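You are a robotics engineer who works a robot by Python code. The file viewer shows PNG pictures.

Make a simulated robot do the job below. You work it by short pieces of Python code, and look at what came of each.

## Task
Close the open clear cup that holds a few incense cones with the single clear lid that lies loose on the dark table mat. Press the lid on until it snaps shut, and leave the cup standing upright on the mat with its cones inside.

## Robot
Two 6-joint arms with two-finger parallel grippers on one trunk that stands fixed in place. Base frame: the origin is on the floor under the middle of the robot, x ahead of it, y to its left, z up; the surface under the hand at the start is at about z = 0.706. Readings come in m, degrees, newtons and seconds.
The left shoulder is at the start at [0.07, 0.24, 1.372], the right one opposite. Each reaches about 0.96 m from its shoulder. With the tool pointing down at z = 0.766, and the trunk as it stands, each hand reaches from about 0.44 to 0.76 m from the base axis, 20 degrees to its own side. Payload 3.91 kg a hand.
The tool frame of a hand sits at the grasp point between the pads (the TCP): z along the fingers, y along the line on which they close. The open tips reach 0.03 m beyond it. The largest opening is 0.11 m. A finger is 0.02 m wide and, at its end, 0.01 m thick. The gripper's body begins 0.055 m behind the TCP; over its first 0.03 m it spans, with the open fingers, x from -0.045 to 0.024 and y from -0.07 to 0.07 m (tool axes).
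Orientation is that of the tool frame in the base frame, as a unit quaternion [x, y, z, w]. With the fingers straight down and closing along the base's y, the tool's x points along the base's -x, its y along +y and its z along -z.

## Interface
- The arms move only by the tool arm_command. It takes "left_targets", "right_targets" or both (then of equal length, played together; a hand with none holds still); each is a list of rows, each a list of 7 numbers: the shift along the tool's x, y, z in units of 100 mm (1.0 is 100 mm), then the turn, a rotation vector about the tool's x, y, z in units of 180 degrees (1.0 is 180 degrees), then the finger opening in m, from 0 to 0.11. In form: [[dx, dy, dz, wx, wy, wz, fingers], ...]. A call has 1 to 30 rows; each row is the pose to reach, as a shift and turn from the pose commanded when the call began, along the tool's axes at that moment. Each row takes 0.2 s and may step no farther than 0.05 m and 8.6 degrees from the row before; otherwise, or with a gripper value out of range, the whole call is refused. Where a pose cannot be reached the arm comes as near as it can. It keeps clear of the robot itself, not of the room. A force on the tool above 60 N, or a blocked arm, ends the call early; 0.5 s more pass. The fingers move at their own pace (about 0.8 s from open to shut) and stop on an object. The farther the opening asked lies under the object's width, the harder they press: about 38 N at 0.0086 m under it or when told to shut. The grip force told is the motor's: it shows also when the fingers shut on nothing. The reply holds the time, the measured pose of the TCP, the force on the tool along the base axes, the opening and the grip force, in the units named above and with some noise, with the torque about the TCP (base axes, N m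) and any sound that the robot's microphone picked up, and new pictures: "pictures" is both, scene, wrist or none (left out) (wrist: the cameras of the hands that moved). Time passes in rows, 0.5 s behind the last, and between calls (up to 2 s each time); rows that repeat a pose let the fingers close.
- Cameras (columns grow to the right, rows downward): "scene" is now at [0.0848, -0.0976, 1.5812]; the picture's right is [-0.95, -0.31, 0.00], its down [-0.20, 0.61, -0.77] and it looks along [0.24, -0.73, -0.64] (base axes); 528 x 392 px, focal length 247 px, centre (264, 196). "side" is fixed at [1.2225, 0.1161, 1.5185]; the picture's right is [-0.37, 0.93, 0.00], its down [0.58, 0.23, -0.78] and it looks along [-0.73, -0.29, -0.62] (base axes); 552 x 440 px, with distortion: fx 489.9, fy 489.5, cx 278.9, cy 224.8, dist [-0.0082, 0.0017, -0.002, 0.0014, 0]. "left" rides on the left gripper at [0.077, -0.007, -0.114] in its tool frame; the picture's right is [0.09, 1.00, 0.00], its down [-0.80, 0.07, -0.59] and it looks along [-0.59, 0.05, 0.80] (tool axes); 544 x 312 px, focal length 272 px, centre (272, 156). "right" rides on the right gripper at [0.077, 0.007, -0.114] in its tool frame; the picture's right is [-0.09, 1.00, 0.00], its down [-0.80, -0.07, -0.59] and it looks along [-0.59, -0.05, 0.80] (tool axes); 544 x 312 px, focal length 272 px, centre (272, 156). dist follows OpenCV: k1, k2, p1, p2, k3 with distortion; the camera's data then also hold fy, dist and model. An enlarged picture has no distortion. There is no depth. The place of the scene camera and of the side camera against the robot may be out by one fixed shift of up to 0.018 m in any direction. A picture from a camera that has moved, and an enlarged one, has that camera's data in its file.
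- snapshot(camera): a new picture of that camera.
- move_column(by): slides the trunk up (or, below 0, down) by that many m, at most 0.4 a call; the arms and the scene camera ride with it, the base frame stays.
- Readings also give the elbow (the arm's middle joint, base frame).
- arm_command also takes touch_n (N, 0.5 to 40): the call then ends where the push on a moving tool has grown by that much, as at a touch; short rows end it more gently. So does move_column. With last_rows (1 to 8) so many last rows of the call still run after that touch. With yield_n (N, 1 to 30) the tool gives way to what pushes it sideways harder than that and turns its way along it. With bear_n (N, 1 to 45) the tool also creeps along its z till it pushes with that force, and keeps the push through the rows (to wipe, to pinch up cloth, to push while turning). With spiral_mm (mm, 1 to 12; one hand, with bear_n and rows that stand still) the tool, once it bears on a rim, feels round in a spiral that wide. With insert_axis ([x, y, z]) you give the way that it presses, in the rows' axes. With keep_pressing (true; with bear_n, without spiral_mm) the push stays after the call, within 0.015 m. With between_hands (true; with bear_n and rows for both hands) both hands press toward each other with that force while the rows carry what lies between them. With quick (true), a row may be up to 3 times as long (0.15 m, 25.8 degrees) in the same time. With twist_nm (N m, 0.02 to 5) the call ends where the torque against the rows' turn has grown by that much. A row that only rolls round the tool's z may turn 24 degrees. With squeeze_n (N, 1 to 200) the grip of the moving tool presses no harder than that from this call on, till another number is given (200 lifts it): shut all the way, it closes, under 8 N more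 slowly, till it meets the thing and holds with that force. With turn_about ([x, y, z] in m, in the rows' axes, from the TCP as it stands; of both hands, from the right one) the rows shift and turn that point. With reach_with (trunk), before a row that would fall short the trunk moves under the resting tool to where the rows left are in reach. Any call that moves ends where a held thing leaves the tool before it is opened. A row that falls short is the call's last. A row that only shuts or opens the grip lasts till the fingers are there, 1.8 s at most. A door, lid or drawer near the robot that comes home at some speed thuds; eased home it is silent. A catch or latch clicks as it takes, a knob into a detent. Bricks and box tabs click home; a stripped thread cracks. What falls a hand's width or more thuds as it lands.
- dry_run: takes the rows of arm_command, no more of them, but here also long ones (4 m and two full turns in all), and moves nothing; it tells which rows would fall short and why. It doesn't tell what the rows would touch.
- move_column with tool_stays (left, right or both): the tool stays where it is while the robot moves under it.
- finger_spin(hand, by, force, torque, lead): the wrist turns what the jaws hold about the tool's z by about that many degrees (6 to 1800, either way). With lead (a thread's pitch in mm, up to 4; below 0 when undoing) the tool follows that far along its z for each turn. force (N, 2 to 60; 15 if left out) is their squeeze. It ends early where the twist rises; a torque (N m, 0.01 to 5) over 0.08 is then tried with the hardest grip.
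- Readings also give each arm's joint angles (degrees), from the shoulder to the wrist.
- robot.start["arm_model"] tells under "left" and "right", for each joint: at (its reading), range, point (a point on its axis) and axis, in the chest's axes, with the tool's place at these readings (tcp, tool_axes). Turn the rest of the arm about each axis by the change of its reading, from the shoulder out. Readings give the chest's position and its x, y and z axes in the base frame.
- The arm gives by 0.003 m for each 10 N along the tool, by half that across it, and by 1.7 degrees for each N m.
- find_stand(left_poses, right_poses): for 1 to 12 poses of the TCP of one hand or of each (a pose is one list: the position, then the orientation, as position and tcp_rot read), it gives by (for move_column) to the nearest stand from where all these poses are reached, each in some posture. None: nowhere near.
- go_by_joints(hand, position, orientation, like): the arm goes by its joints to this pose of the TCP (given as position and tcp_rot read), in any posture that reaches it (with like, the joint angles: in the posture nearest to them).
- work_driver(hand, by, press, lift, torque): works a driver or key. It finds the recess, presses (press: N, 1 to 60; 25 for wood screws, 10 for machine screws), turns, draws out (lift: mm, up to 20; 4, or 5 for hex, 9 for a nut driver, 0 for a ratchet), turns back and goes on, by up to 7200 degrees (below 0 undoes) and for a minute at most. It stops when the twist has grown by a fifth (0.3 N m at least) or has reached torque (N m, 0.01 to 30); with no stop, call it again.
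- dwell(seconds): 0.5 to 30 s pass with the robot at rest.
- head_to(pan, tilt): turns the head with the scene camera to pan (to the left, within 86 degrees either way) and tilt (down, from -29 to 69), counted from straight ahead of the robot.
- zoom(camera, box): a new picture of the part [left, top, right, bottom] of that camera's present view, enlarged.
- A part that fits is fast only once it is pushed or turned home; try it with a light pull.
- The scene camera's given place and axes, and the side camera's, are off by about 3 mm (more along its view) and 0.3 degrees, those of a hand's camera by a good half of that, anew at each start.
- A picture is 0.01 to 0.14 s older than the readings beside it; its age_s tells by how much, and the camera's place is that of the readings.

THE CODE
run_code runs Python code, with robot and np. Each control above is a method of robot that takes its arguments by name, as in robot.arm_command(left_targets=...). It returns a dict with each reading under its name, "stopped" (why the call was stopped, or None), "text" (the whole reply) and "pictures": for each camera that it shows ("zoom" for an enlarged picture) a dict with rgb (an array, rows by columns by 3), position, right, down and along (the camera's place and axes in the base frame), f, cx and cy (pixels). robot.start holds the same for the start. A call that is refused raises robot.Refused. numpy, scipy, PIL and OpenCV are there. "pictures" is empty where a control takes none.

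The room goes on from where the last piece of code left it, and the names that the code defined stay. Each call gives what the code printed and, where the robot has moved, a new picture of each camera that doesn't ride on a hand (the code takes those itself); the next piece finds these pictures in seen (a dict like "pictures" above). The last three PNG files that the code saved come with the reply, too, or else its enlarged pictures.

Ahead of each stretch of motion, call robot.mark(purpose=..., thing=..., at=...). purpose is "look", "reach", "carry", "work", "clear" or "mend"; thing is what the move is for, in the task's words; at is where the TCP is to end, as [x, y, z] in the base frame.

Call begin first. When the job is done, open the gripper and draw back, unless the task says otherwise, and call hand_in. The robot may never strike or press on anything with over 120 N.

Request:
begin()

```text
The code runs in /workdir/runs/start0.
time: 0.0
left_position: [0.7244, 0.2389, 0.958]
left_tcp_rot: [0.0, 1.0, 0.001, -0.001]
left_contact_force: [0.6, 0.1, 0.6]
left_ft_torque: [0.0, 0.03, -0.03]
left_finger_gap: 0.1102
left_gripper_force: 0.0
left_joint angles: [43.5, 0.1, 0.0, 59.6, 0.1, -103.0, -0.1]
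left_elbow: [0.3672, 0.2427, 1.0889]
right_position: [0.285, -0.8796, 0.9554]
right_tcp_rot: [0.0, 1.0, 0.001, -0.001]
right_contact_force: [0.0, -0.4, 0.2]
right_ft_torque: [0.04, -0.01, 0.02]
right_finger_gap: 0.1098
right_gripper_force: 0.1
right_joint angles: [-29.1, 81.8, 0.0, 52.6, 102.8, -62.4, -42.7]
right_elbow: [0.0587, -0.6468, 1.3111]
trunk travel left (down, up): [-0.867, 0.073]
chest position: [0.0037, -0.0031, 1.3709]
chest axes: [[1.0, 0.0002, -0.0026], [-0.0002, 1.0, 0.0021], [0.0026, -0.0021, 1.0]]
head pan, tilt: [-71.9, 39.6]
at 0 s; pictures: scene, side
```

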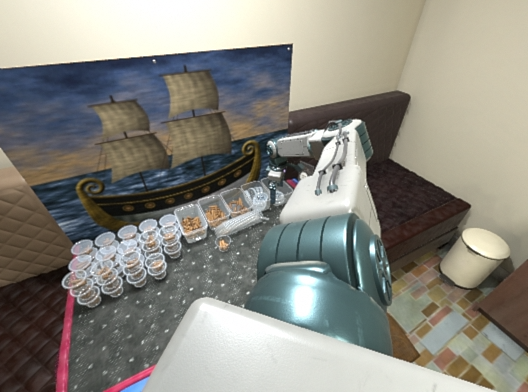

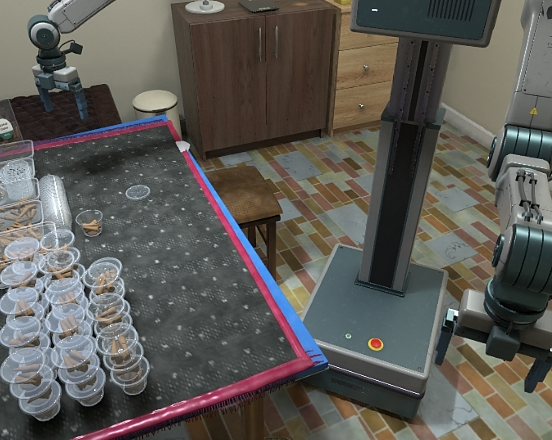

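```python
from PIL import Image
import json
S=robot.start
print(S.keys())
for k,v in S['pictures'].items():
    print(k,{a:b for a,b in v.items() if a!='rgb'})
print(S['arm_model'])
def save(p,n,s=1):
    im=Image.fromarray(np.asarray(p['rgb']).astype('uint8'))
    if s!=1: im=im.resize((int(im.width*s),int(im.height*s)),Image.LANCZOS)
    im.save(n)
def meta(p): return {a:b for a,b in p.items() if a!='rgb'}
z1=robot.zoom(camera='side',box=[65,165,165,245])['pictures']['zoom'];save(z1,'z1.png');print(meta(z1),z1['rgb'].shape)
z2=robot.zoom(camera='scene',box=[195,210,283,276])['pictures']['zoom'];save(z2,'z2.png');print(meta(z2),z2['rgb'].shape)
r=robot.snapshot(camera='right');w0=r['pictures']['right'];save(w0,'w0.png',2);print(meta(w0))
```

```text
dict_keys(['stopped', 'text', 'time', 'left_position', 'left_tcp_rot', 'left_contact_force', 'left_ft_torque', 'left_finger_gap', 'left_gripper_force', 'left_joint angles', 'left_elbow', 'right_position', 'right_tcp_rot', 'right_contact_force', 'right_ft_torque', 'right_finger_gap', 'right_gripper_force', 'right_joint angles', 'right_elbow', 'trunk travel left (down, up)', 'chest position', 'chest axes', 'head pan, tilt', 'pictures', 'arm_model'])
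scene {'position': array([ 0.0848, -0.0976,  1.5812]), 'right': array([-0.9507, -0.3101,  0.0018]), 'down': array([-0.1997,  0.6078, -0.7686]), 'along': array([ 0.2373, -0.731 , -0.6398]), 'f': 247.4, 'cx': 264.0, 'cy': 196.0, 'age_s': 0.022}
right {'position': array([ 0.2072, -0.8732,  1.0704]), 'right': array([ 8.94e-02,  9.96e-01, -9.00e-04]), 'down': array([ 0.8012, -0.0714,  0.5942]), 'along': array([ 0.5918, -0.0539, -0.8043]), 'f': 272.5, 'cx': 272.0, 'cy': 156.0, 'age_s': 0.031}
left {'position': array([0.6479, 0.2339, 1.0714]), 'right': array([-0.0886,  0.996 ,  0.0024]), 'down': array([0.8016, 0.0698, 0.5938]), 'along': array([ 0.5913,  0.0545, -0.8046]), 'f': 272.5, 'cx': 272.0, 'cy': 156.0, 'age_s': 0.043}
side {'position': array([1.2225, 0.1161, 1.5185]), 'right': array([-0.3737,  0.9276,  0.    ]), 'down': array([ 0.5764,  0.2322, -0.7835]), 'along': array([-0.7267, -0.2928, -0.6214]), 'f': 489.9, 'cx': 278.9, 'cy': 224.8, 'fy': 489.5, 'dist': array([-0.0082,  0.0017, -0.002 ,  0.0014,  0.    ]), 'model': 'radial', 'age_s': 0.036}
{'left': {'at': [43.46, 0.12, 0.0, 59.61, 0.14, -102.98, -0.06], 'range': [[-66.0, 170.0], [-23.0, 147.0], [0.0, 0.0], [2.0, 144.0], [-164.0, 164.0], [-115.0, 115.0], [-172.0, 172.0]], 'point': [[0.0664, 0.1687, 0.0005], [0.0664, 0.2429, 0.0004], [0.1513, 0.243, -0.0887], [0.3637, 0.2432, -0.2827], [0.4804, 0.2433, -0.2759], [0.7187, 0.2437, -0.2199], [0.719, 0.2435, -0.2749]], 'axis': [[0.0, -1.0, 0.0021], [0.7241, 0.0015, 0.6897], [0.0, 0.0, 0.0], [0.0014, -1.0, 0.0006], [-0.9735, -0.0015, -0.2286], [0.0008, -1.0, 0.003], [-0.0041, 0.003, 1.0]], 'slides': [False, False, False, False, False, False, False], 'tcp': [0.7195, 0.2431, -0.4099], 'tool_axes': [[-1.0, 0.0002, -0.0041], [0.0002, 1.0, -0.003], [0.0041, -0.003, -1.0]]}, 'right':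 {'at': [-29.12, 81.81, 0.0, 52.57, 102.82, -62.39, -42.7], 'range': [[-66.0, 170.0], [-23.0, 147.0], [0.0, 0.0], [2.0, 144.0], [-164.0, 164.0], [-115.0, 115.0], [-172.0, 172.0]], 'point': [[0.0664, -0.1629, 0.0012], [0.0664, -0.2371, 0.0014], [0.058, -0.3589, -0.0137], [0.0556, -0.643, -0.0586], [0.1191, -0.7282, -0.1075], [0.2789, -0.8757, -0.2199], [0.2791, -0.8758, -0.2749]], 'axis': [[0.0, -1.0, 0.0021], [-0.8749, 0.001, 0.4843], [0.0, 0.0, 0.0], [0.4794, -0.1406, 0.8663], [0.6528, -0.6025, -0.4591], [-0.6783, -0.7348, 0.0], [0.0037, -0.0034, -1.0]], 'slides': [False, False, False, False, False, False, False], 'tcp': [0.2796, -0.8763, -0.4099], 'tool_axes': [[-1.0, 0.0001, -0.0037], [0.0001, 1.0, -0.0034], [0.0037, -0.0034, -1.0]]}}
{'position': array([1.2225, 0.1161, 1.5185]), 'right': array([-0.3737,  0.9276,  0.    ]), 'down': array([ 0.5764,  0.2322, -0.7835]), 'along': array([-0.7267, -0.2928, -0.6214]), 'f': 2686.6, 'cx': 1177.2, 'cy': 329.3, 'age_s': 0.036} (443, 552, 3)
{'position': array([ 0.0848, -0.0976,  1.5812]), 'right': array([-0.9507, -0.3101,  0.0018]), 'down': array([-0.1997,  0.6078, -0.7686]), 'along': array([ 0.2373, -0.731 , -0.6398]), 'f': 1469.6, 'cx': 412.5, 'cy': -83.2, 'age_s': 0.022} (392, 528, 3)
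{'position': array([ 0.2072, -0.8732,  1.0704]), 'right': array([ 8.94e-02,  9.96e-01, -9.00e-04]), 'down': array([ 0.8012, -0.0714,  0.5942]), 'along': array([ 0.5918, -0.0539, -0.8043]), 'f': 272.5, 'cx': 272.0, 'cy': 156.0, 'age_s': 0.031}
at 0 s; pictures: z1.png, z2.png, w0.png
```

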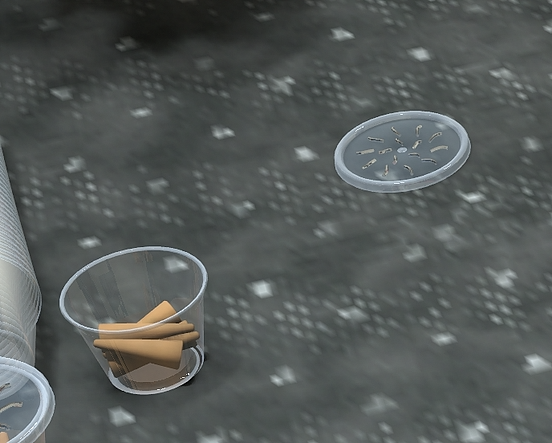

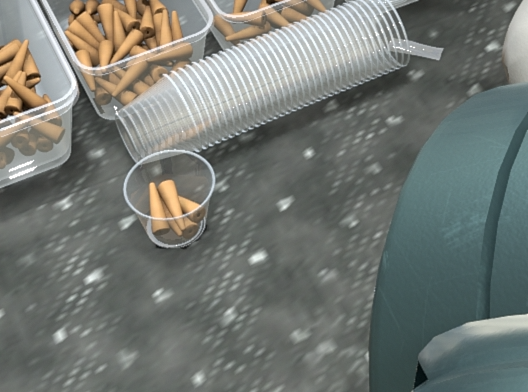

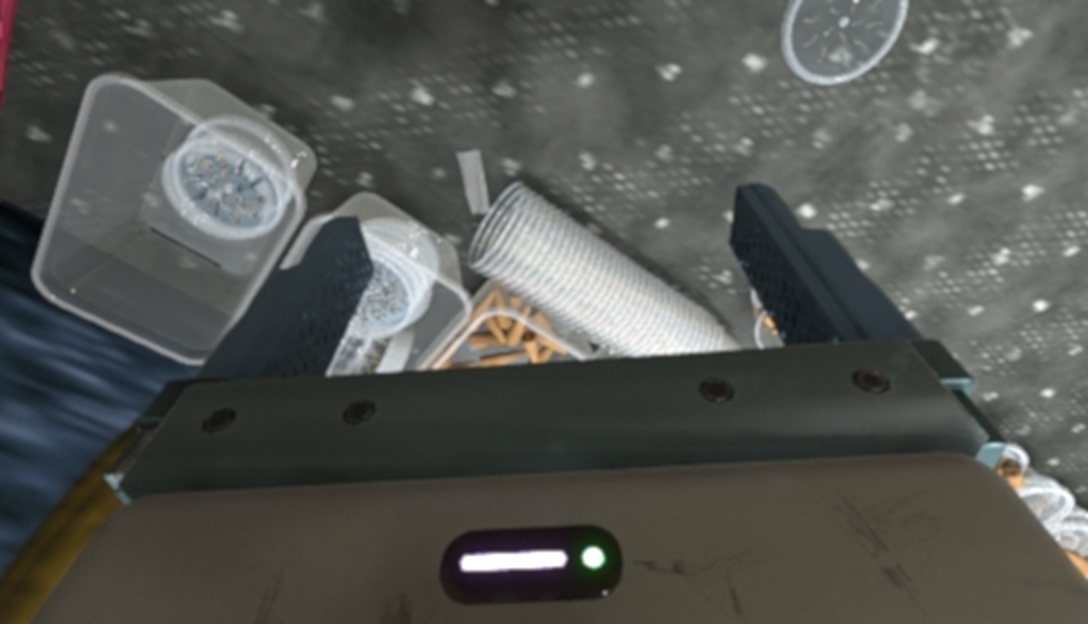

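```python
def ray(p,u,v):
    d=np.array(p['along'])+np.array(p['right'])*(u-p['cx'])/p['f']+np.array(p['down'])*(v-p['cy'])/p.get('fy',p['f'])
    return np.array(p['position']),d/np.linalg.norm(d)
def onz(p,u,v,z):
    o,d=ray(p,u,v);return o+d*(z-o[2])/d[2]
def tri(*rs):
    A=np.zeros((3,3));b=np.zeros(3)
    for o,d in rs:
        M=np.eye(3)-np.outer(d,d);A+=M;b+=M@o
    x=np.linalg.solve(A,b)
    return x,[np.linalg.norm(np.cross(x-o,d)) for o,d in rs]
def proj(p,X):
    X=np.atleast_2d(X)-np.array(p['position'])
    z=X@np.array(p['along'])
    return np.c_[p['cx']+p['f']*(X@np.array(p['right']))/z,p['cy']+p.get('fy',p['f'])*(X@np.array(p['down']))/z]
print('lid',tri(ray(z1,402.5,150),ray(w0,422.5,10.5)))
print('cup rim',tri(ray(z1,134,291),ray(z2,169.5,185)))
print('cup bottom',tri(ray(z1,156,364),ray(z2,176.5,223)))
zl=robot.zoom(camera='side',box=[92,155,184,229])['pictures']['zoom'];save(zl,'z1.png',2);print(meta(zl))
zc=robot.zoom(camera='side',box=[44,185,136,259])['pictures']['zoom'];save(zc,'z2.png',2)
zw=robot.zoom(camera='right',box=[375,0,470,55])['pictures']['zoom'];save(zw,'w0.png',2)
```

```text
lid (array([ 0.27977646, -0.70335389,  0.70625497]), [np.float64(0.0047767274355381235), np.float64(0.004776727435538063)])
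cup rim (array([ 0.47230574, -0.71496961,  0.74062356]), [np.float64(0.0038568512926937548), np.float64(0.0038568512926937066)])
cup bottom (array([ 0.47192267, -0.71562538,  0.69577561]), [np.float64(0.003707785945716896), np.float64(0.003707785945716907)])
{'position': array([1.2225, 0.1161, 1.5185]), 'right': array([-0.3737,  0.9276,  0.    ]), 'down': array([ 0.5764,  0.2322, -0.7835]), 'along': array([-0.7267, -0.2928, -0.6214]), 'f': 2924.8, 'cx': 1119.1, 'cy': 416.9, 'age_s': 0.036}
at 0 s; pictures: z1.png, z2.png, w0.png
```

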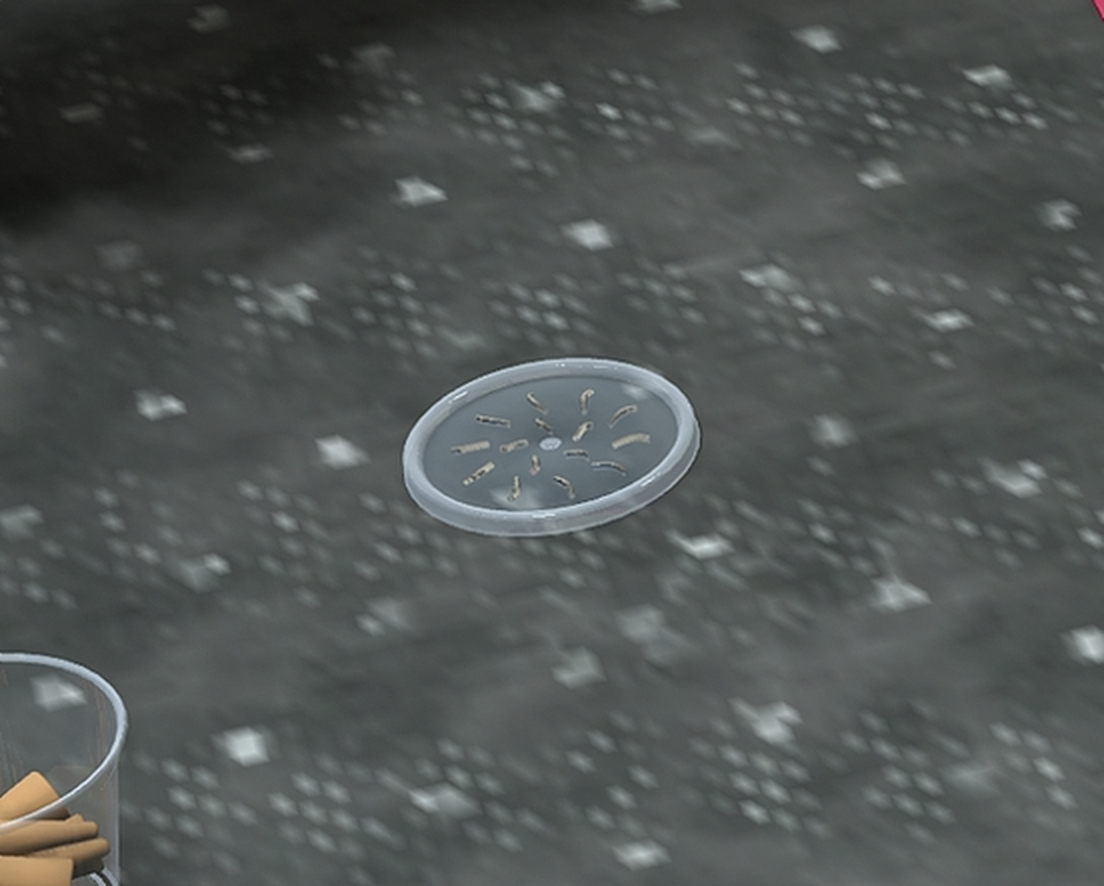

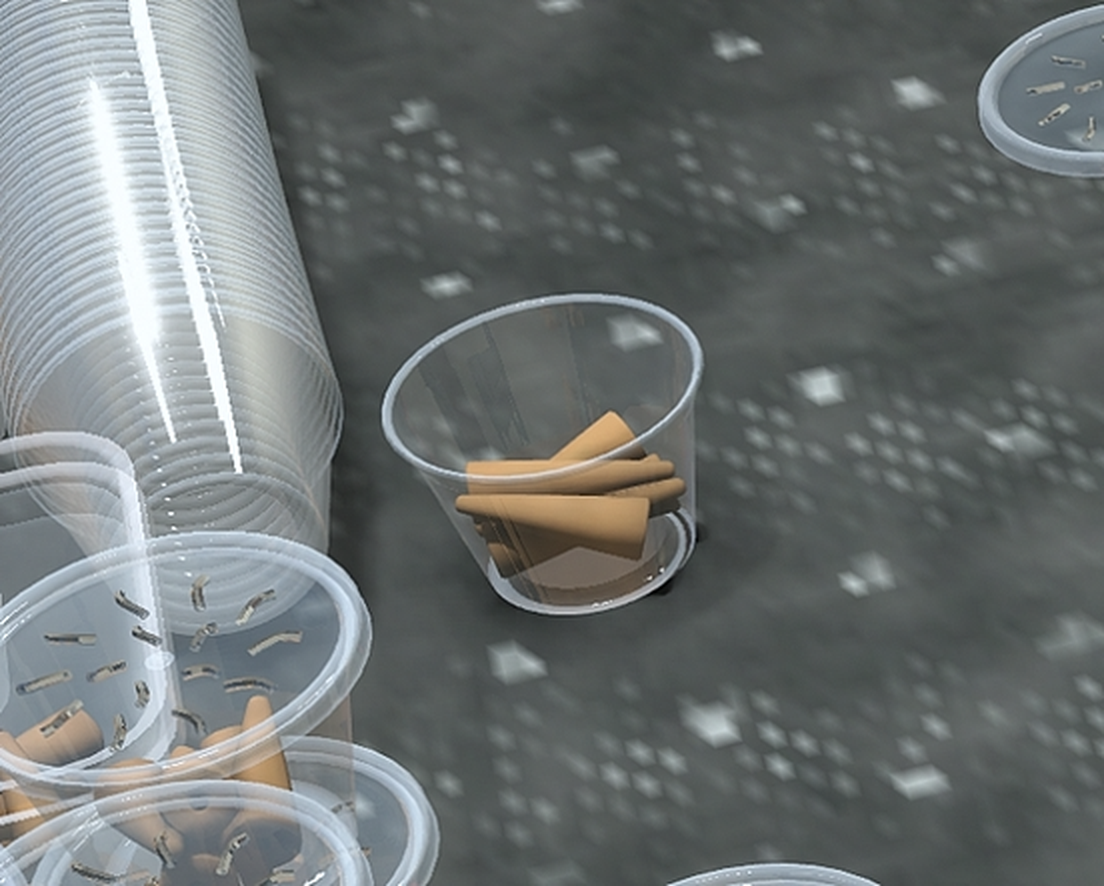

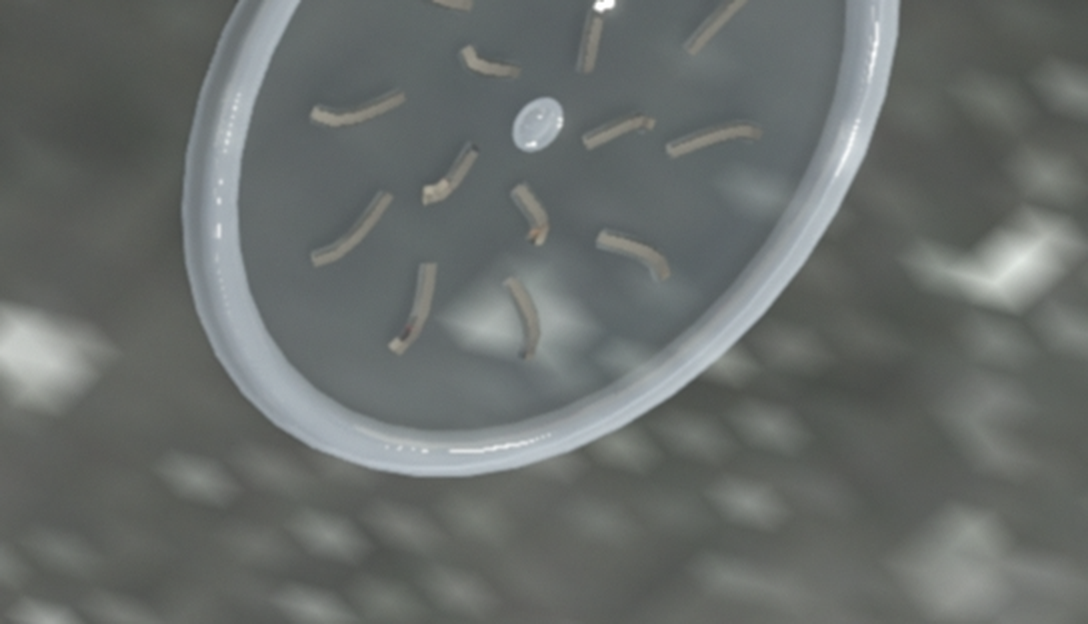

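```python
import cv2
def ortho(p,x0,x1,y0,y1,z,res=0.0005):
    xs=np.arange(x0,x1,res);ys=np.arange(y0,y1,res)
    Y,X=np.meshgrid(ys,xs)
    uv=proj(p,np.c_[X.ravel(),Y.ravel(),np.full(X.size,z)]).astype('float32')-0.5
    return cv2.remap(np.asarray(p['rgb']).astype('uint8'),uv[:,0].reshape(X.shape),uv[:,1].reshape(X.shape),cv2.INTER_CUBIC)
sA=robot.zoom(camera='side',box=[30,130,200,265])['pictures']['zoom']
wA=robot.zoom(camera='right',box=[244,0,544,172])['pictures']['zoom']
cA=robot.zoom(camera='scene',box=[170,200,290,290])['pictures']['zoom']
ims=[ortho(p,0.22,0.56,-0.85,-0.55,0.706) for p in (sA,wA,cA)]
Image.fromarray(np.hstack(ims)).save('o.png')
print(onz(zw,269,62,0.709),onz(zl,275,221.5,0.709))
```

```text
[ 0.27635885 -0.70164717  0.709     ] [ 0.2873876  -0.70330522  0.709     ]
at 0 s; pictures: o.png
```

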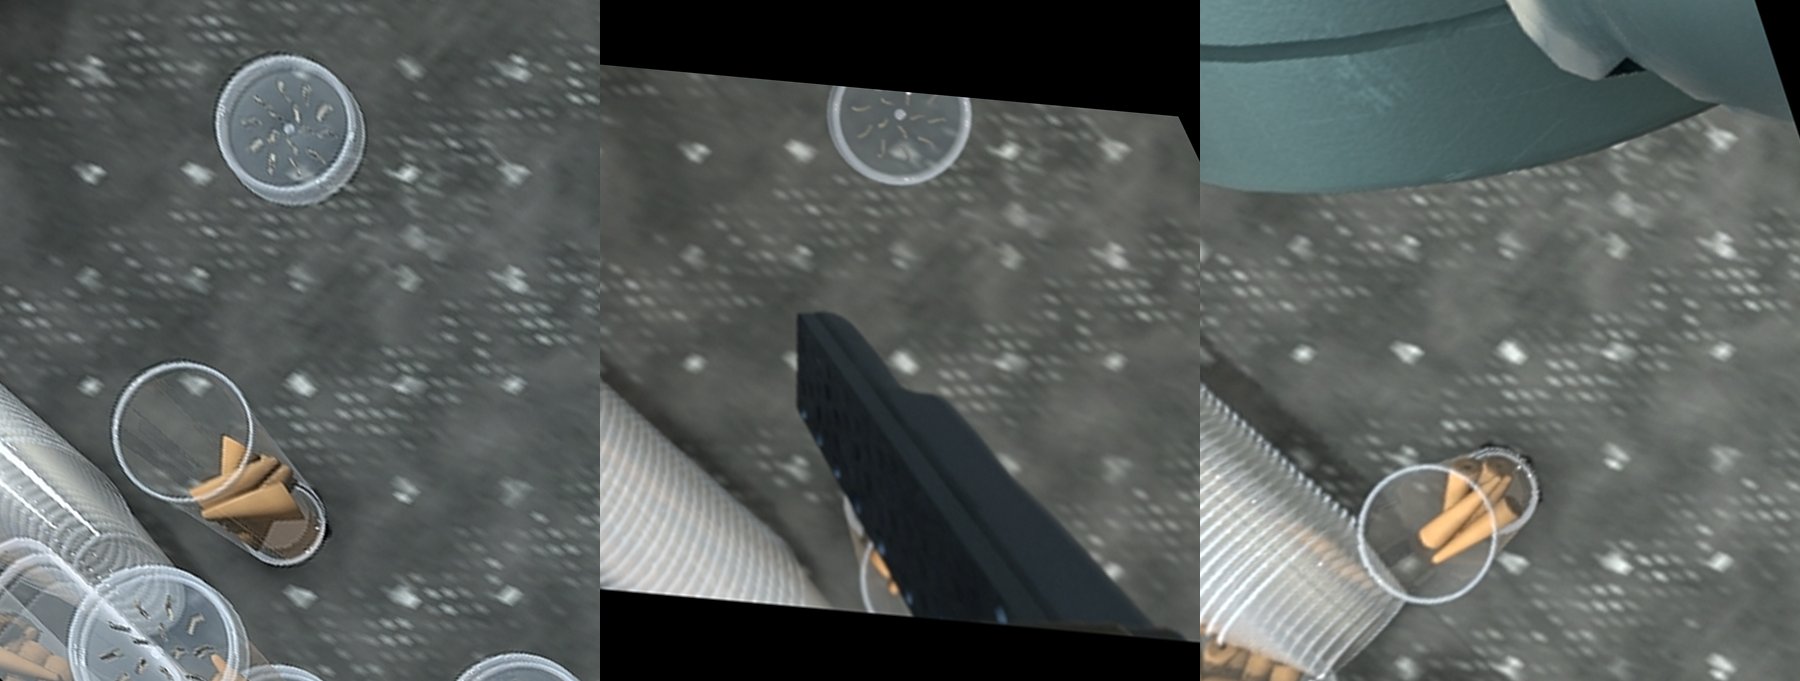

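```python
from scipy.spatial.transform import Rotation as Rot
st=S
def pose(s=None):
    s=s or st
    return np.array(s['right_position']),Rot.from_quat(s['right_tcp_rot'])
def Rdown(yaw): return Rot.from_euler('z',yaw,degrees=True)*Rot.from_quat([0,1,0,0])
def row(p,R,g,base=None):
    p0,R0=base or pose()
    return list(R0.inv().apply(np.array(p)-p0)*10)+list((R0.inv()*R).as_rotvec()/np.pi)+[float(g)]
RG=Rdown(-45)
print(robot.dry_run(right_targets=[row(p,RG,0.09) for p in ([0.276,-0.702,0.79],[0.276,-0.702,0.736],[0.276,-0.702,0.81],[0.47,-0.707,0.81],[0.47,-0.707,0.775])])['text'])
a=robot.zoom(camera='scene',box=[120,175,290,301])['pictures']['zoom'];save(a,'z1.png',2)
b=robot.zoom(camera='side',box=[0,160,200,320])['pictures']['zoom'];save(b,'z2.png',2)
```

```text
every row is in reach
at 0 s; pictures: scene, side, z1.png, z2.png
```

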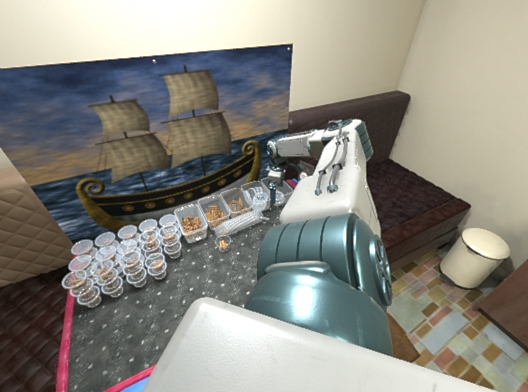

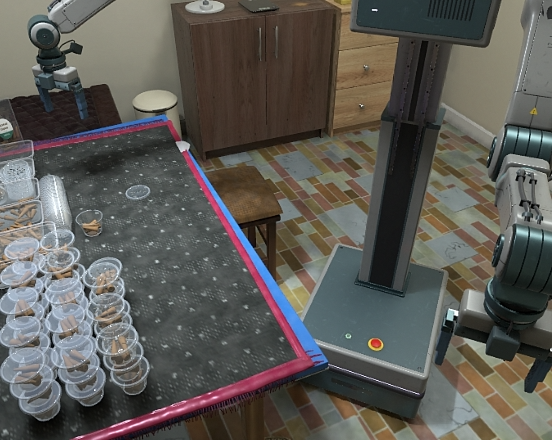

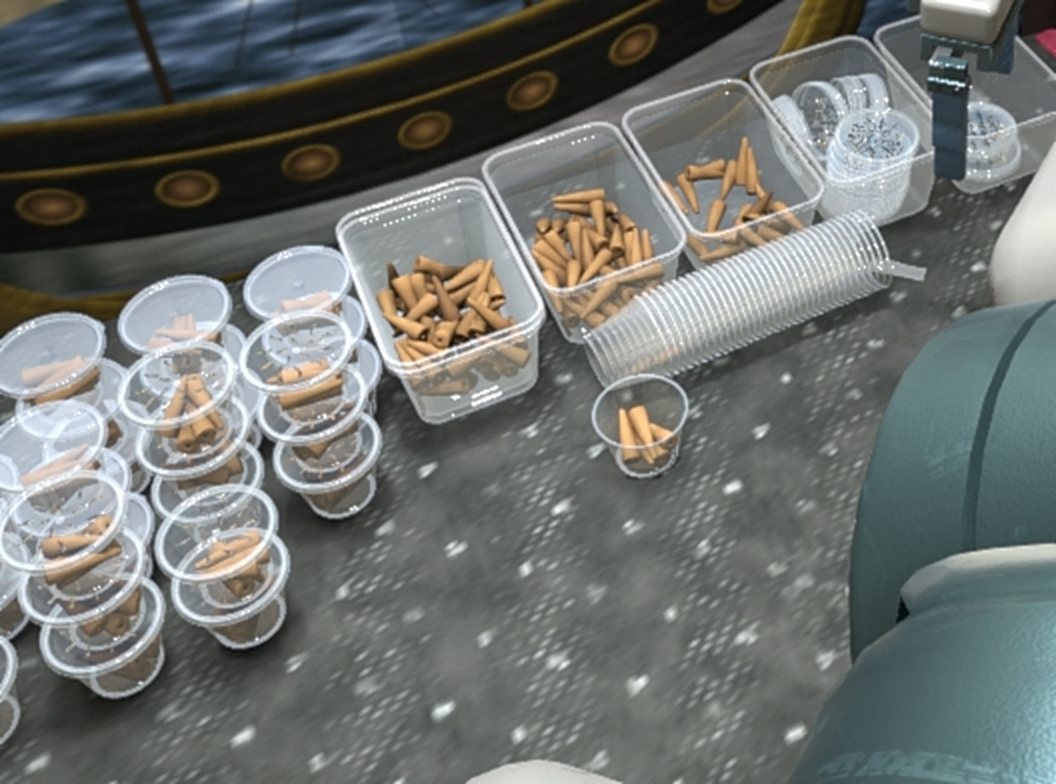

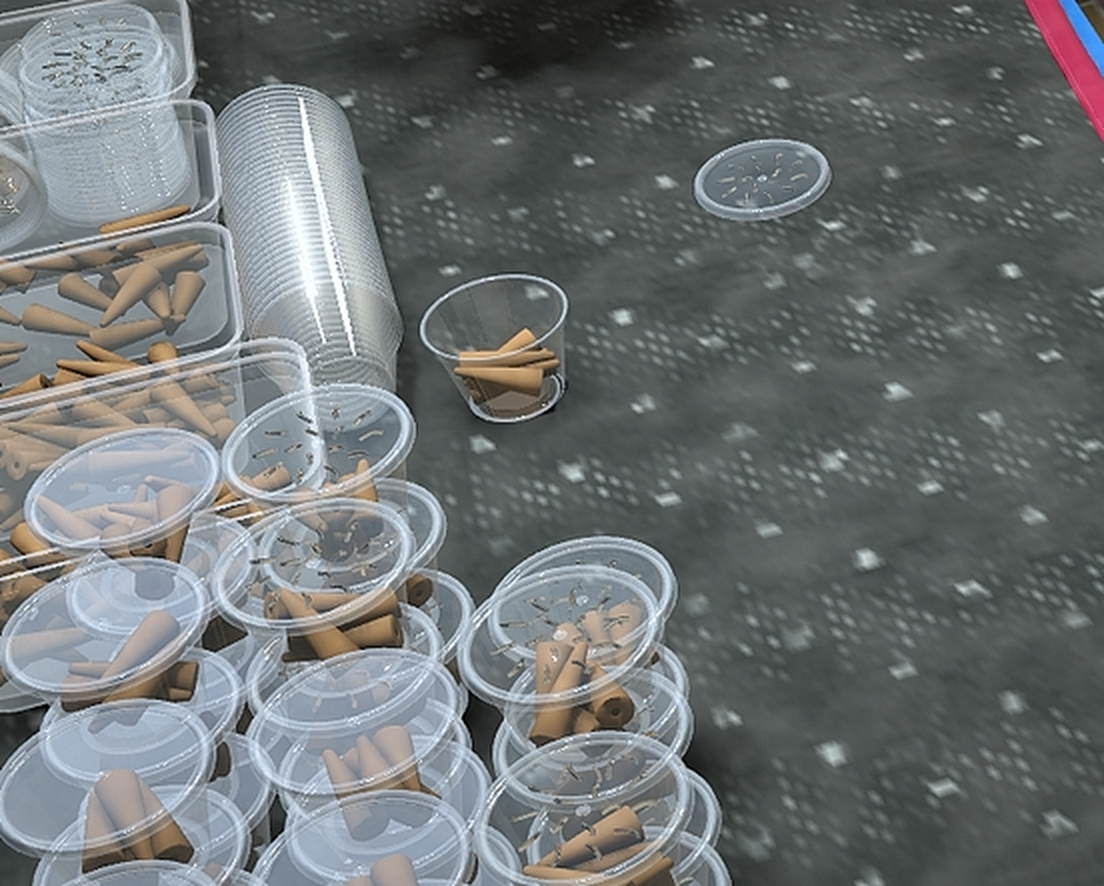

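```python
gap_cmd=0.11
def show(r):
    print({k:r[k] for k in r if k.startswith('right') or k in('time','stopped')})
    ex=[l for l in r['text'].split('\n') if not l.startswith(('left','right','chest','trunk','head','time'))]
    print(ex)
def path(wps,R1,g,n,ease=True,**kw):
    """Bezier through control points wps (last is goal), from the present pose"""
    global st,gap_cmd
    p0,R0=pose(); P=[p0]+[np.array(w,float) for w in wps]
    rv=(R0.inv()*R1).as_rotvec(); rows=[]
    for i in range(1,n+1):
        t=i/n
        s=(0.5-0.5*np.cos(np.pi*t)) if ease else t
        Q=list(P)
        while len(Q)>1: Q=[a*(1-s)+b*s for a,b in zip(Q[:-1],Q[1:])]
        rows.append(row(Q[0],R0*Rot.from_rotvec(rv*s),gap_cmd+(g-gap_cmd)*s,(p0,R0)))
    st=robot.arm_command(right_targets=rows,**kw);gap_cmd=g;show(st);return st
robot.mark(purpose='reach',thing='loose clear lid',at=[0.277,-0.702,0.775])
path([[0.277,-0.702,0.90],[0.277,-0.702,0.775]],RG,0.09,13,pictures='wrist')
w1=st['pictures']['right'];save(w1,'w0.png',2);st1=st
zw1=robot.zoom(camera='right',box=[172,20,372,135])['pictures']['zoom'];save(zw1,'z1.png',2)
zs1=robot.zoom(camera='side',box=[82,125,194,215])['pictures']['zoom'];save(zs1,'z2.png',2)
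```

```text
{'stopped': None, 'time': 1.5, 'right_position': [0.2828, -0.8609, 0.9463], 'right_tcp_rot': [0.024, 1.0, 0.0, -0.002], 'right_contact_force': [-1.0, 0.0, 0.1], 'right_ft_torque': [0.04, 0.01, 0.01], 'right_finger_gap': 0.1098, 'right_gripper_force': 0.1, 'right_joint angles': [-49.3, 90.9, 0.0, 57.9, 122.2, -50.4, -40.8], 'right_elbow': [0.0885, -0.6482, 1.3584], 'right hand out of reach, approached as far as the arm can': "row 3 (row 3: the arm can't take that pose from this posture; short by 0.024 m and 3.0 degrees)", "right joints allow a turn about the tool's z of": [210.0, -130.0]}
[]
at 1 s; pictures: scene, side, w0.png, z1.png, z2.png
```

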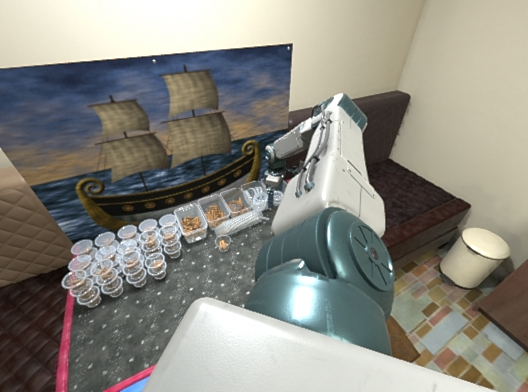

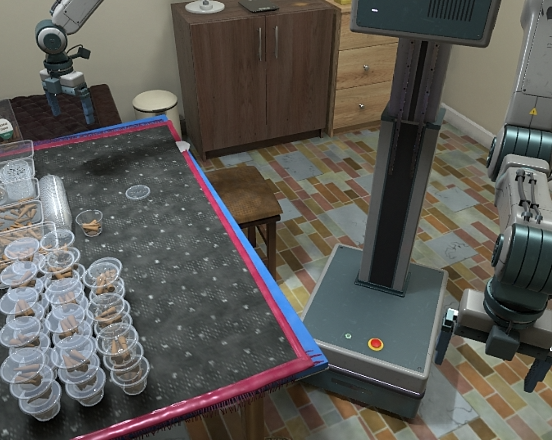

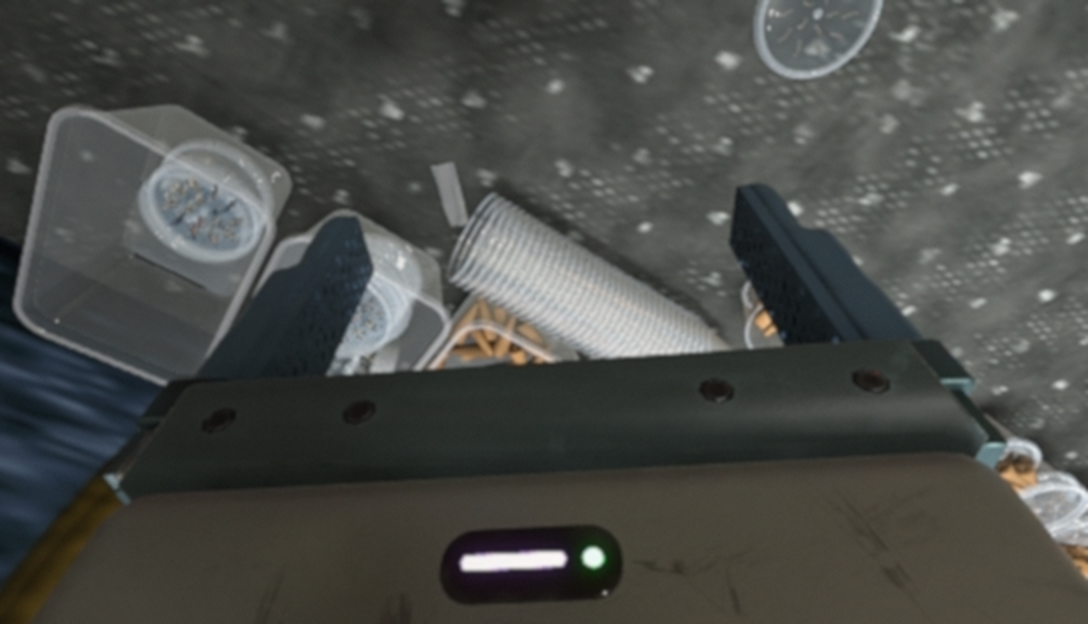

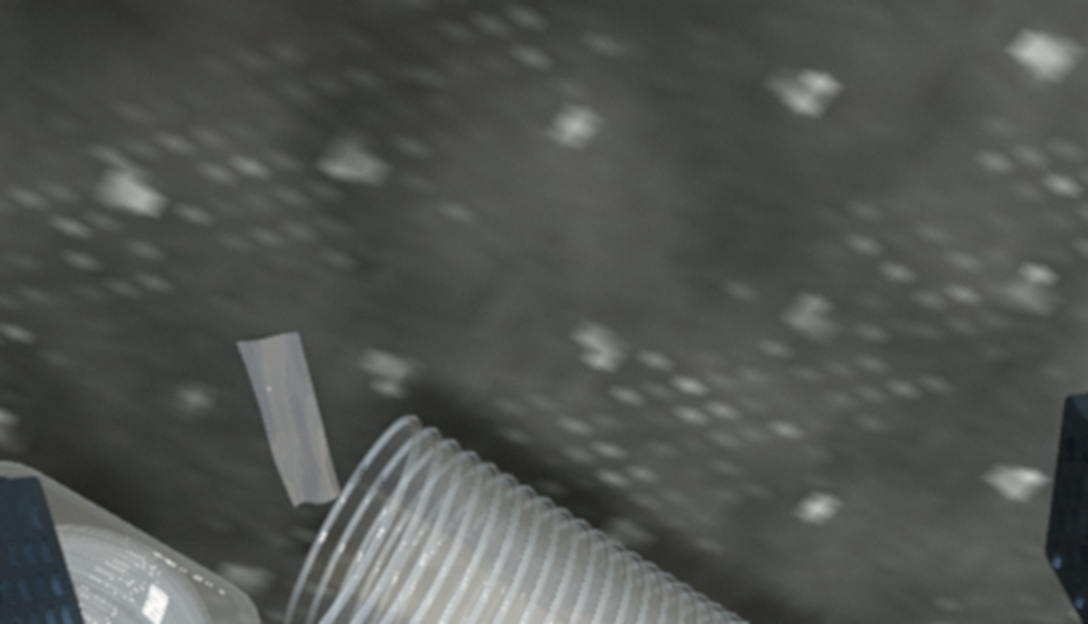

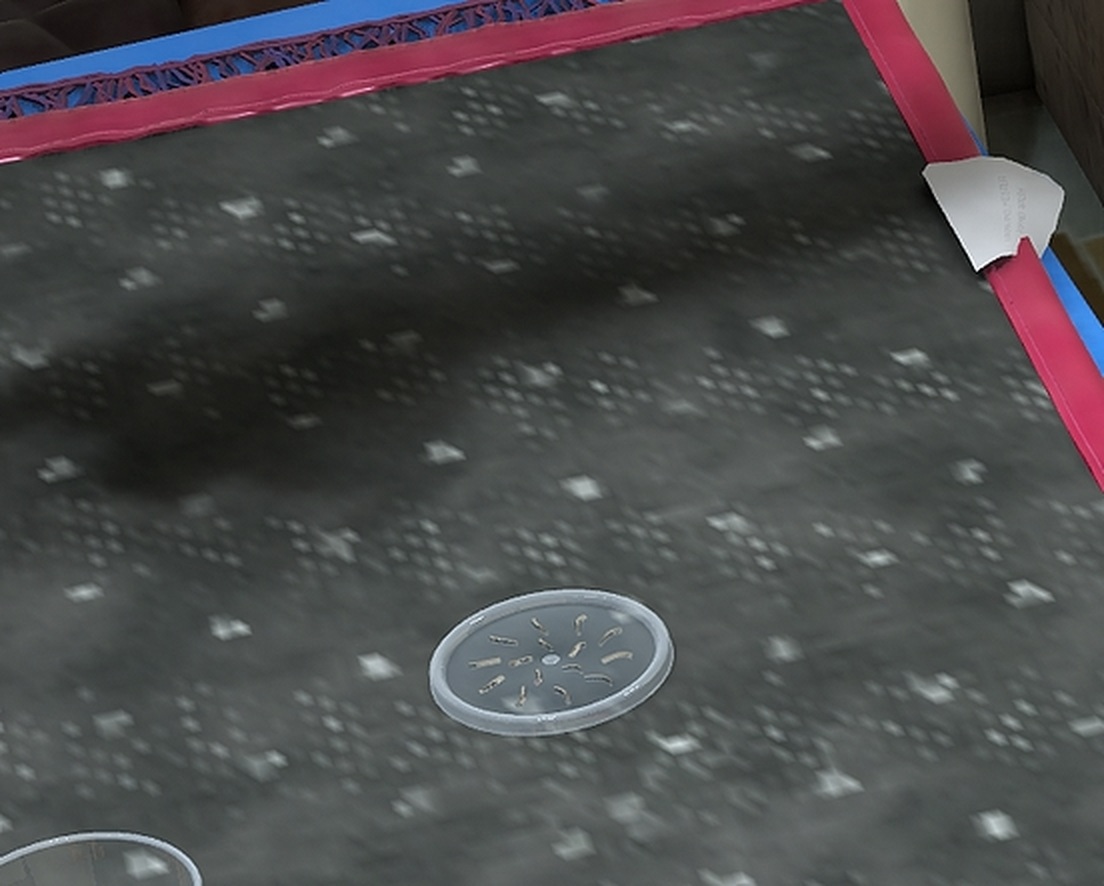

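```python
gap_cmd=0.11
from scipy.optimize import least_squares
M=S['arm_model']['right']
def fk(q,s=None,dz=0,pts=False):
    s=s or st
    T=np.eye(4);P=[]
    for i in range(7):
        ax=np.array(M['axis'][i]);pt=np.array(M['point'][i])
        P.append(T[:3,:3]@pt+T[:3,3])
        if np.linalg.norm(ax)<.5: continue
        R=Rot.from_rotvec(ax/np.linalg.norm(ax)*np.radians(q[i]-M['at'][i])).as_matrix()
        A=np.eye(4);A[:3,:3]=R;A[:3,3]=pt-R@pt;T=T@A
    C=np.array(s['chest axes']).T;c=np.array(s['chest position'])+[0,0,dz]
    p=C@(T[:3,:3]@M['tcp']+T[:3,3])+c
    R=Rot.from_matrix(C@T[:3,:3]@np.array(M['tool_axes']).T)
    if pts: return [C@x+c for x in P]
    return p,R
print(fk(st['right_joint angles'])[0],fk(st['right_joint angles'])[1].as_quat(),st['chest position'])
idx=[0,1,3,4,5,6];lo=np.array(M['range'])[idx,0];hi=np.array(M['range'])[idx,1]
def full(x): q=np.zeros(7);q[idx]=x;return q
def ik(p,R,q0,dz=0):
    def f(x):
        a,b=fk(full(x),dz=dz);return np.r_[a-p,(b*R.inv()).as_rotvec()*0.3]
    r=least_squares(f,np.clip(np.array(q0)[idx],lo+.1,hi-.1),bounds=(lo,hi),x_scale=50)
    return full(r.x),np.linalg.norm(r.fun)
rng=np.random.default_rng(0)
def allik(p,R,dz=0):
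    out=[]
    for k in range(25):
        q,e=ik(np.array(p),R,full(rng.uniform(lo,hi)),dz)
        if e<1e-3 and not any(np.abs(q-o).max()<2 for o in out): out.append(q)
    return out
np.set_printoptions(precision=4,suppress=True,linewidth=150)
for p,R in ((pose()),([0.277,-0.702,0.775],RG),([0.277,-0.702,0.736],RG),([0.47,-0.707,0.81],RG),([0.47,-0.707,0.775],RG)):
    print(p)
    for q in allik(p,R): print('  ',q.round(1),fk(q,pts=True)[3])
```

```text
[ 0.28196215 -0.85762335  0.94968694] [ 2.36606576e-02  9.99719863e-01 -5.83606153e-04  1.68748190e-04] [0.003, -0.0022, 1.371]
[ 0.2828 -0.8609  0.9463]
   [-33.4  82.8   0.   56.2 104.6 -59.1 -37.2] [ 0.0578 -0.646   1.3175]
   [-33.5  82.8   0.   56.3 -75.3  59.  142.8] [ 0.0579 -0.6461  1.318 ]
[0.277, -0.702, 0.775]
   [-23.9  58.1   0.   71.2  67.2 -57.4  26. ] [ 0.0002 -0.5874  1.1655]
   [ -23.9   58.1    0.    71.2 -112.8   57.4 -153.9] [ 0.0001 -0.5874  1.1656]
[0.277, -0.702, 0.736]
   [ -17.9   52.1    0.    63.9 -117.4   57.8 -159.2] [ 0.011  -0.5627  1.1258]
   [-17.9  52.1   0.   63.9  62.6 -57.8  20.8] [ 0.0112 -0.5627  1.1258]
[0.47, -0.707, 0.81]
   [  16.8   44.7    0.    48.3 -136.1   76.4 -163.8] [ 0.173  -0.5278  1.0988]
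   [ 16.9  44.7   0.   48.3  43.9 -76.4  16.2] [ 0.1732 -0.5278  1.0988]
[0.47, -0.707, 0.775]
   [  20.3   42.     0.    39.8 -138.6   71.6 -167.8] [ 0.1938 -0.5133  1.0926]
   [ 20.3  42.    0.   39.7  41.3 -71.7  12.2] [ 0.194  -0.5133  1.0927]
at 1 s; pictures: none, as the robot has not moved
```

```python
def bez(wps,R1,g,n,ease=True):
    p0,R0=pose(); P=[p0]+[np.array(w,float) for w in wps]
    rv=(R0.inv()*R1).as_rotvec(); out=[]
    for i in range(1,n+1):
        t=i/n
        s=(0.5-0.5*np.cos(np.pi*t)) if ease else t
        Q=list(P)
        while len(Q)>1: Q=[a*(1-s)+b*s for a,b in zip(Q[:-1],Q[1:])]
        out.append((Q[0],R0*Rot.from_rotvec(rv*s),gap_cmd+(g-gap_cmd)*s))
    return out
def check(wps,R1,g,n,v=True):
    B=bez(wps,R1,g,n);q=st['right_joint angles']
    for p,R,_ in B:
        q,e=ik(p,R,q)
        if v: print(p,q.round(0),round(e,4))
    t=robot.dry_run(right_targets=[row(*b) for b in B])['text'];print(t);return t
check([[0.277,-0.702,0.775]],RG,0.09,13)
check([[0.29,-0.81,0.86],[0.277,-0.715,0.81],[0.277,-0.702,0.775]],RG,0.09,13)
print(onz(w1,145,88,0.80),onz(w1,175,105,0.80),onz(w1,248,98,0.75))
```

```text
[ 0.2827 -0.8586  0.9438] [-62.  97.   0.  57. 139. -45. -47.] 0.0
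[ 0.2825 -0.8518  0.9365] [-64.  98.   0.  58. 140. -43. -45.] 0.0
[ 0.2821 -0.8409  0.9248] [-66.  99.   0.  60. 142. -41. -42.] 0.0003
[ 0.2815 -0.8266  0.9093] [-66.  98.   0.  63. 139. -38. -35.] 0.0038
[ 0.2809 -0.8096  0.891 ] [-66.  97.   0.  67. 135. -34. -26.] 0.0094
[ 0.2802 -0.791   0.871 ] [-66.  97.   0.  71. 130. -31. -16.] 0.0173
[ 0.2796 -0.7719  0.8503] [-66.  96.   0.  75. 124. -28.  -5.] 0.0272
[ 0.2789 -0.7533  0.8303] [-66.  95.   0.  78. 118. -26.   6.] 0.0384
[ 0.2783 -0.7363  0.812 ] [-66.  94.   0.  81. 112. -24.  16.] 0.0498
[ 0.2777 -0.722   0.7965] [-66.  93.   0.  84. 106. -22.  25.] 0.0604
[ 0.2773 -0.7111  0.7848] [-66.  92.   0.  85. 102. -22.  32.] 0.0688
[ 0.2771 -0.7043  0.7775] [-66.  92.   0.  86.  99. -21.  36.] 0.0743
[ 0.277 -0.702  0.775] [-66.  92.   0.  87.  98. -21.  38.] 0.0762
every row is in reach
[ 0.2831 -0.8587  0.9426] [-64.  98.   0.  56. 141. -45. -48.] 0.0
[ 0.2838 -0.8517  0.9318] [-66.  99.   0.  58. 143. -42. -46.] 0.0018
[ 0.2846 -0.8399  0.9154] [-66.  98.   0.  61. 141. -39. -41.] 0.0071
[ 0.285  -0.823   0.8953] [-66.  98.   0.  65. 137. -36. -33.] 0.0136
[ 0.2846 -0.8021  0.8734] [-66.  97.   0.  69. 132. -32. -23.] 0.0212
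[ 0.2834 -0.7789  0.8517] [-66.  96.   0.  74. 126. -29. -12.] 0.0298
[ 0.2817 -0.756   0.8317] [-66.  95.   0.  78. 119. -26.   0.] 0.039
[ 0.2799 -0.736   0.8143] [-66.  94.   0.  81. 112. -24.  12.] 0.0485
[ 0.2785 -0.7206  0.8   ] [-66.  93.   0.  84. 106. -23.  22.] 0.0575
[ 0.2776 -0.7105  0.789 ] [-66.  93.   0.  85. 102. -22.  29.] 0.0652
[ 0.2771 -0.705   0.7812] [-66.  92.   0.  86. 100. -21.  34.] 0.0712
[ 0.277  -0.7026  0.7765] [-66.  92.   0.  86.  99. -21.  37.] 0.0749
[ 0.277 -0.702  0.775] [-66.  92.   0.  87.  98. -21.  38.] 0.0762
every row is in reach
[ 0.2971 -0.9898  0.8   ] [ 0.3192 -0.9663  0.8   ] [ 0.3436 -0.8968  0.75  ]
at 1 s; pictures: scene, side
```

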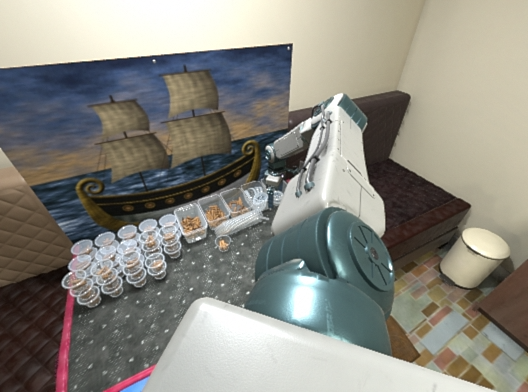

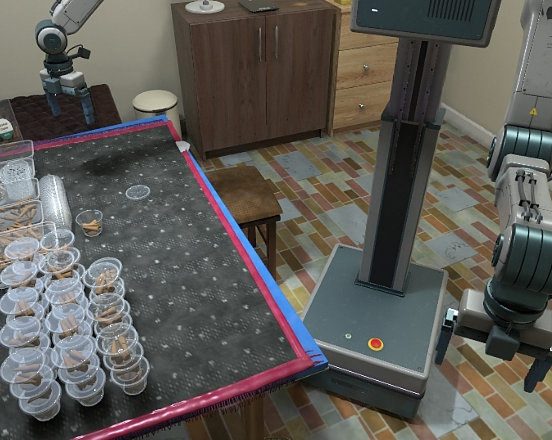

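```python
robot.mark(purpose='reach',thing='loose clear lid',at=[0.277,-0.702,0.775])
path([[0.29,-0.81,0.86],[0.277,-0.715,0.81],[0.277,-0.702,0.775]],RG,0.09,13,pictures='wrist')
w1=st['pictures']['right'];save(w1,'w0.png',2);st1=st
zw1=robot.zoom(camera='right',box=[152,20,392,158])['pictures']['zoom'];save(zw1,'z1.png',2)
zs1=robot.zoom(camera='side',box=[82,125,194,215])['pictures']['zoom'];save(zs1,'z2.png',2)
```

```text
{'stopped': None, 'time': 5.4, 'right_position': [0.279, -0.7016, 0.7787], 'right_tcp_rot': [0.379, 0.925, 0.0, -0.002], 'right_contact_force': [0.4, -0.3, -0.8], 'right_ft_torque': [-0.01, 0.02, 0.03], 'right_finger_gap': 0.0897, 'right_gripper_force': 0.1, 'right_joint angles': [-25.6, 59.3, 0.0, 73.2, 67.7, -56.9, 27.4], 'right_elbow': [-0.0019, -0.5938, 1.1763], "right joints allow a turn about the tool's z of": [140.0, -200.0]}
[]
at 5 s; pictures: scene, side, w0.png, z1.png, z2.png
```

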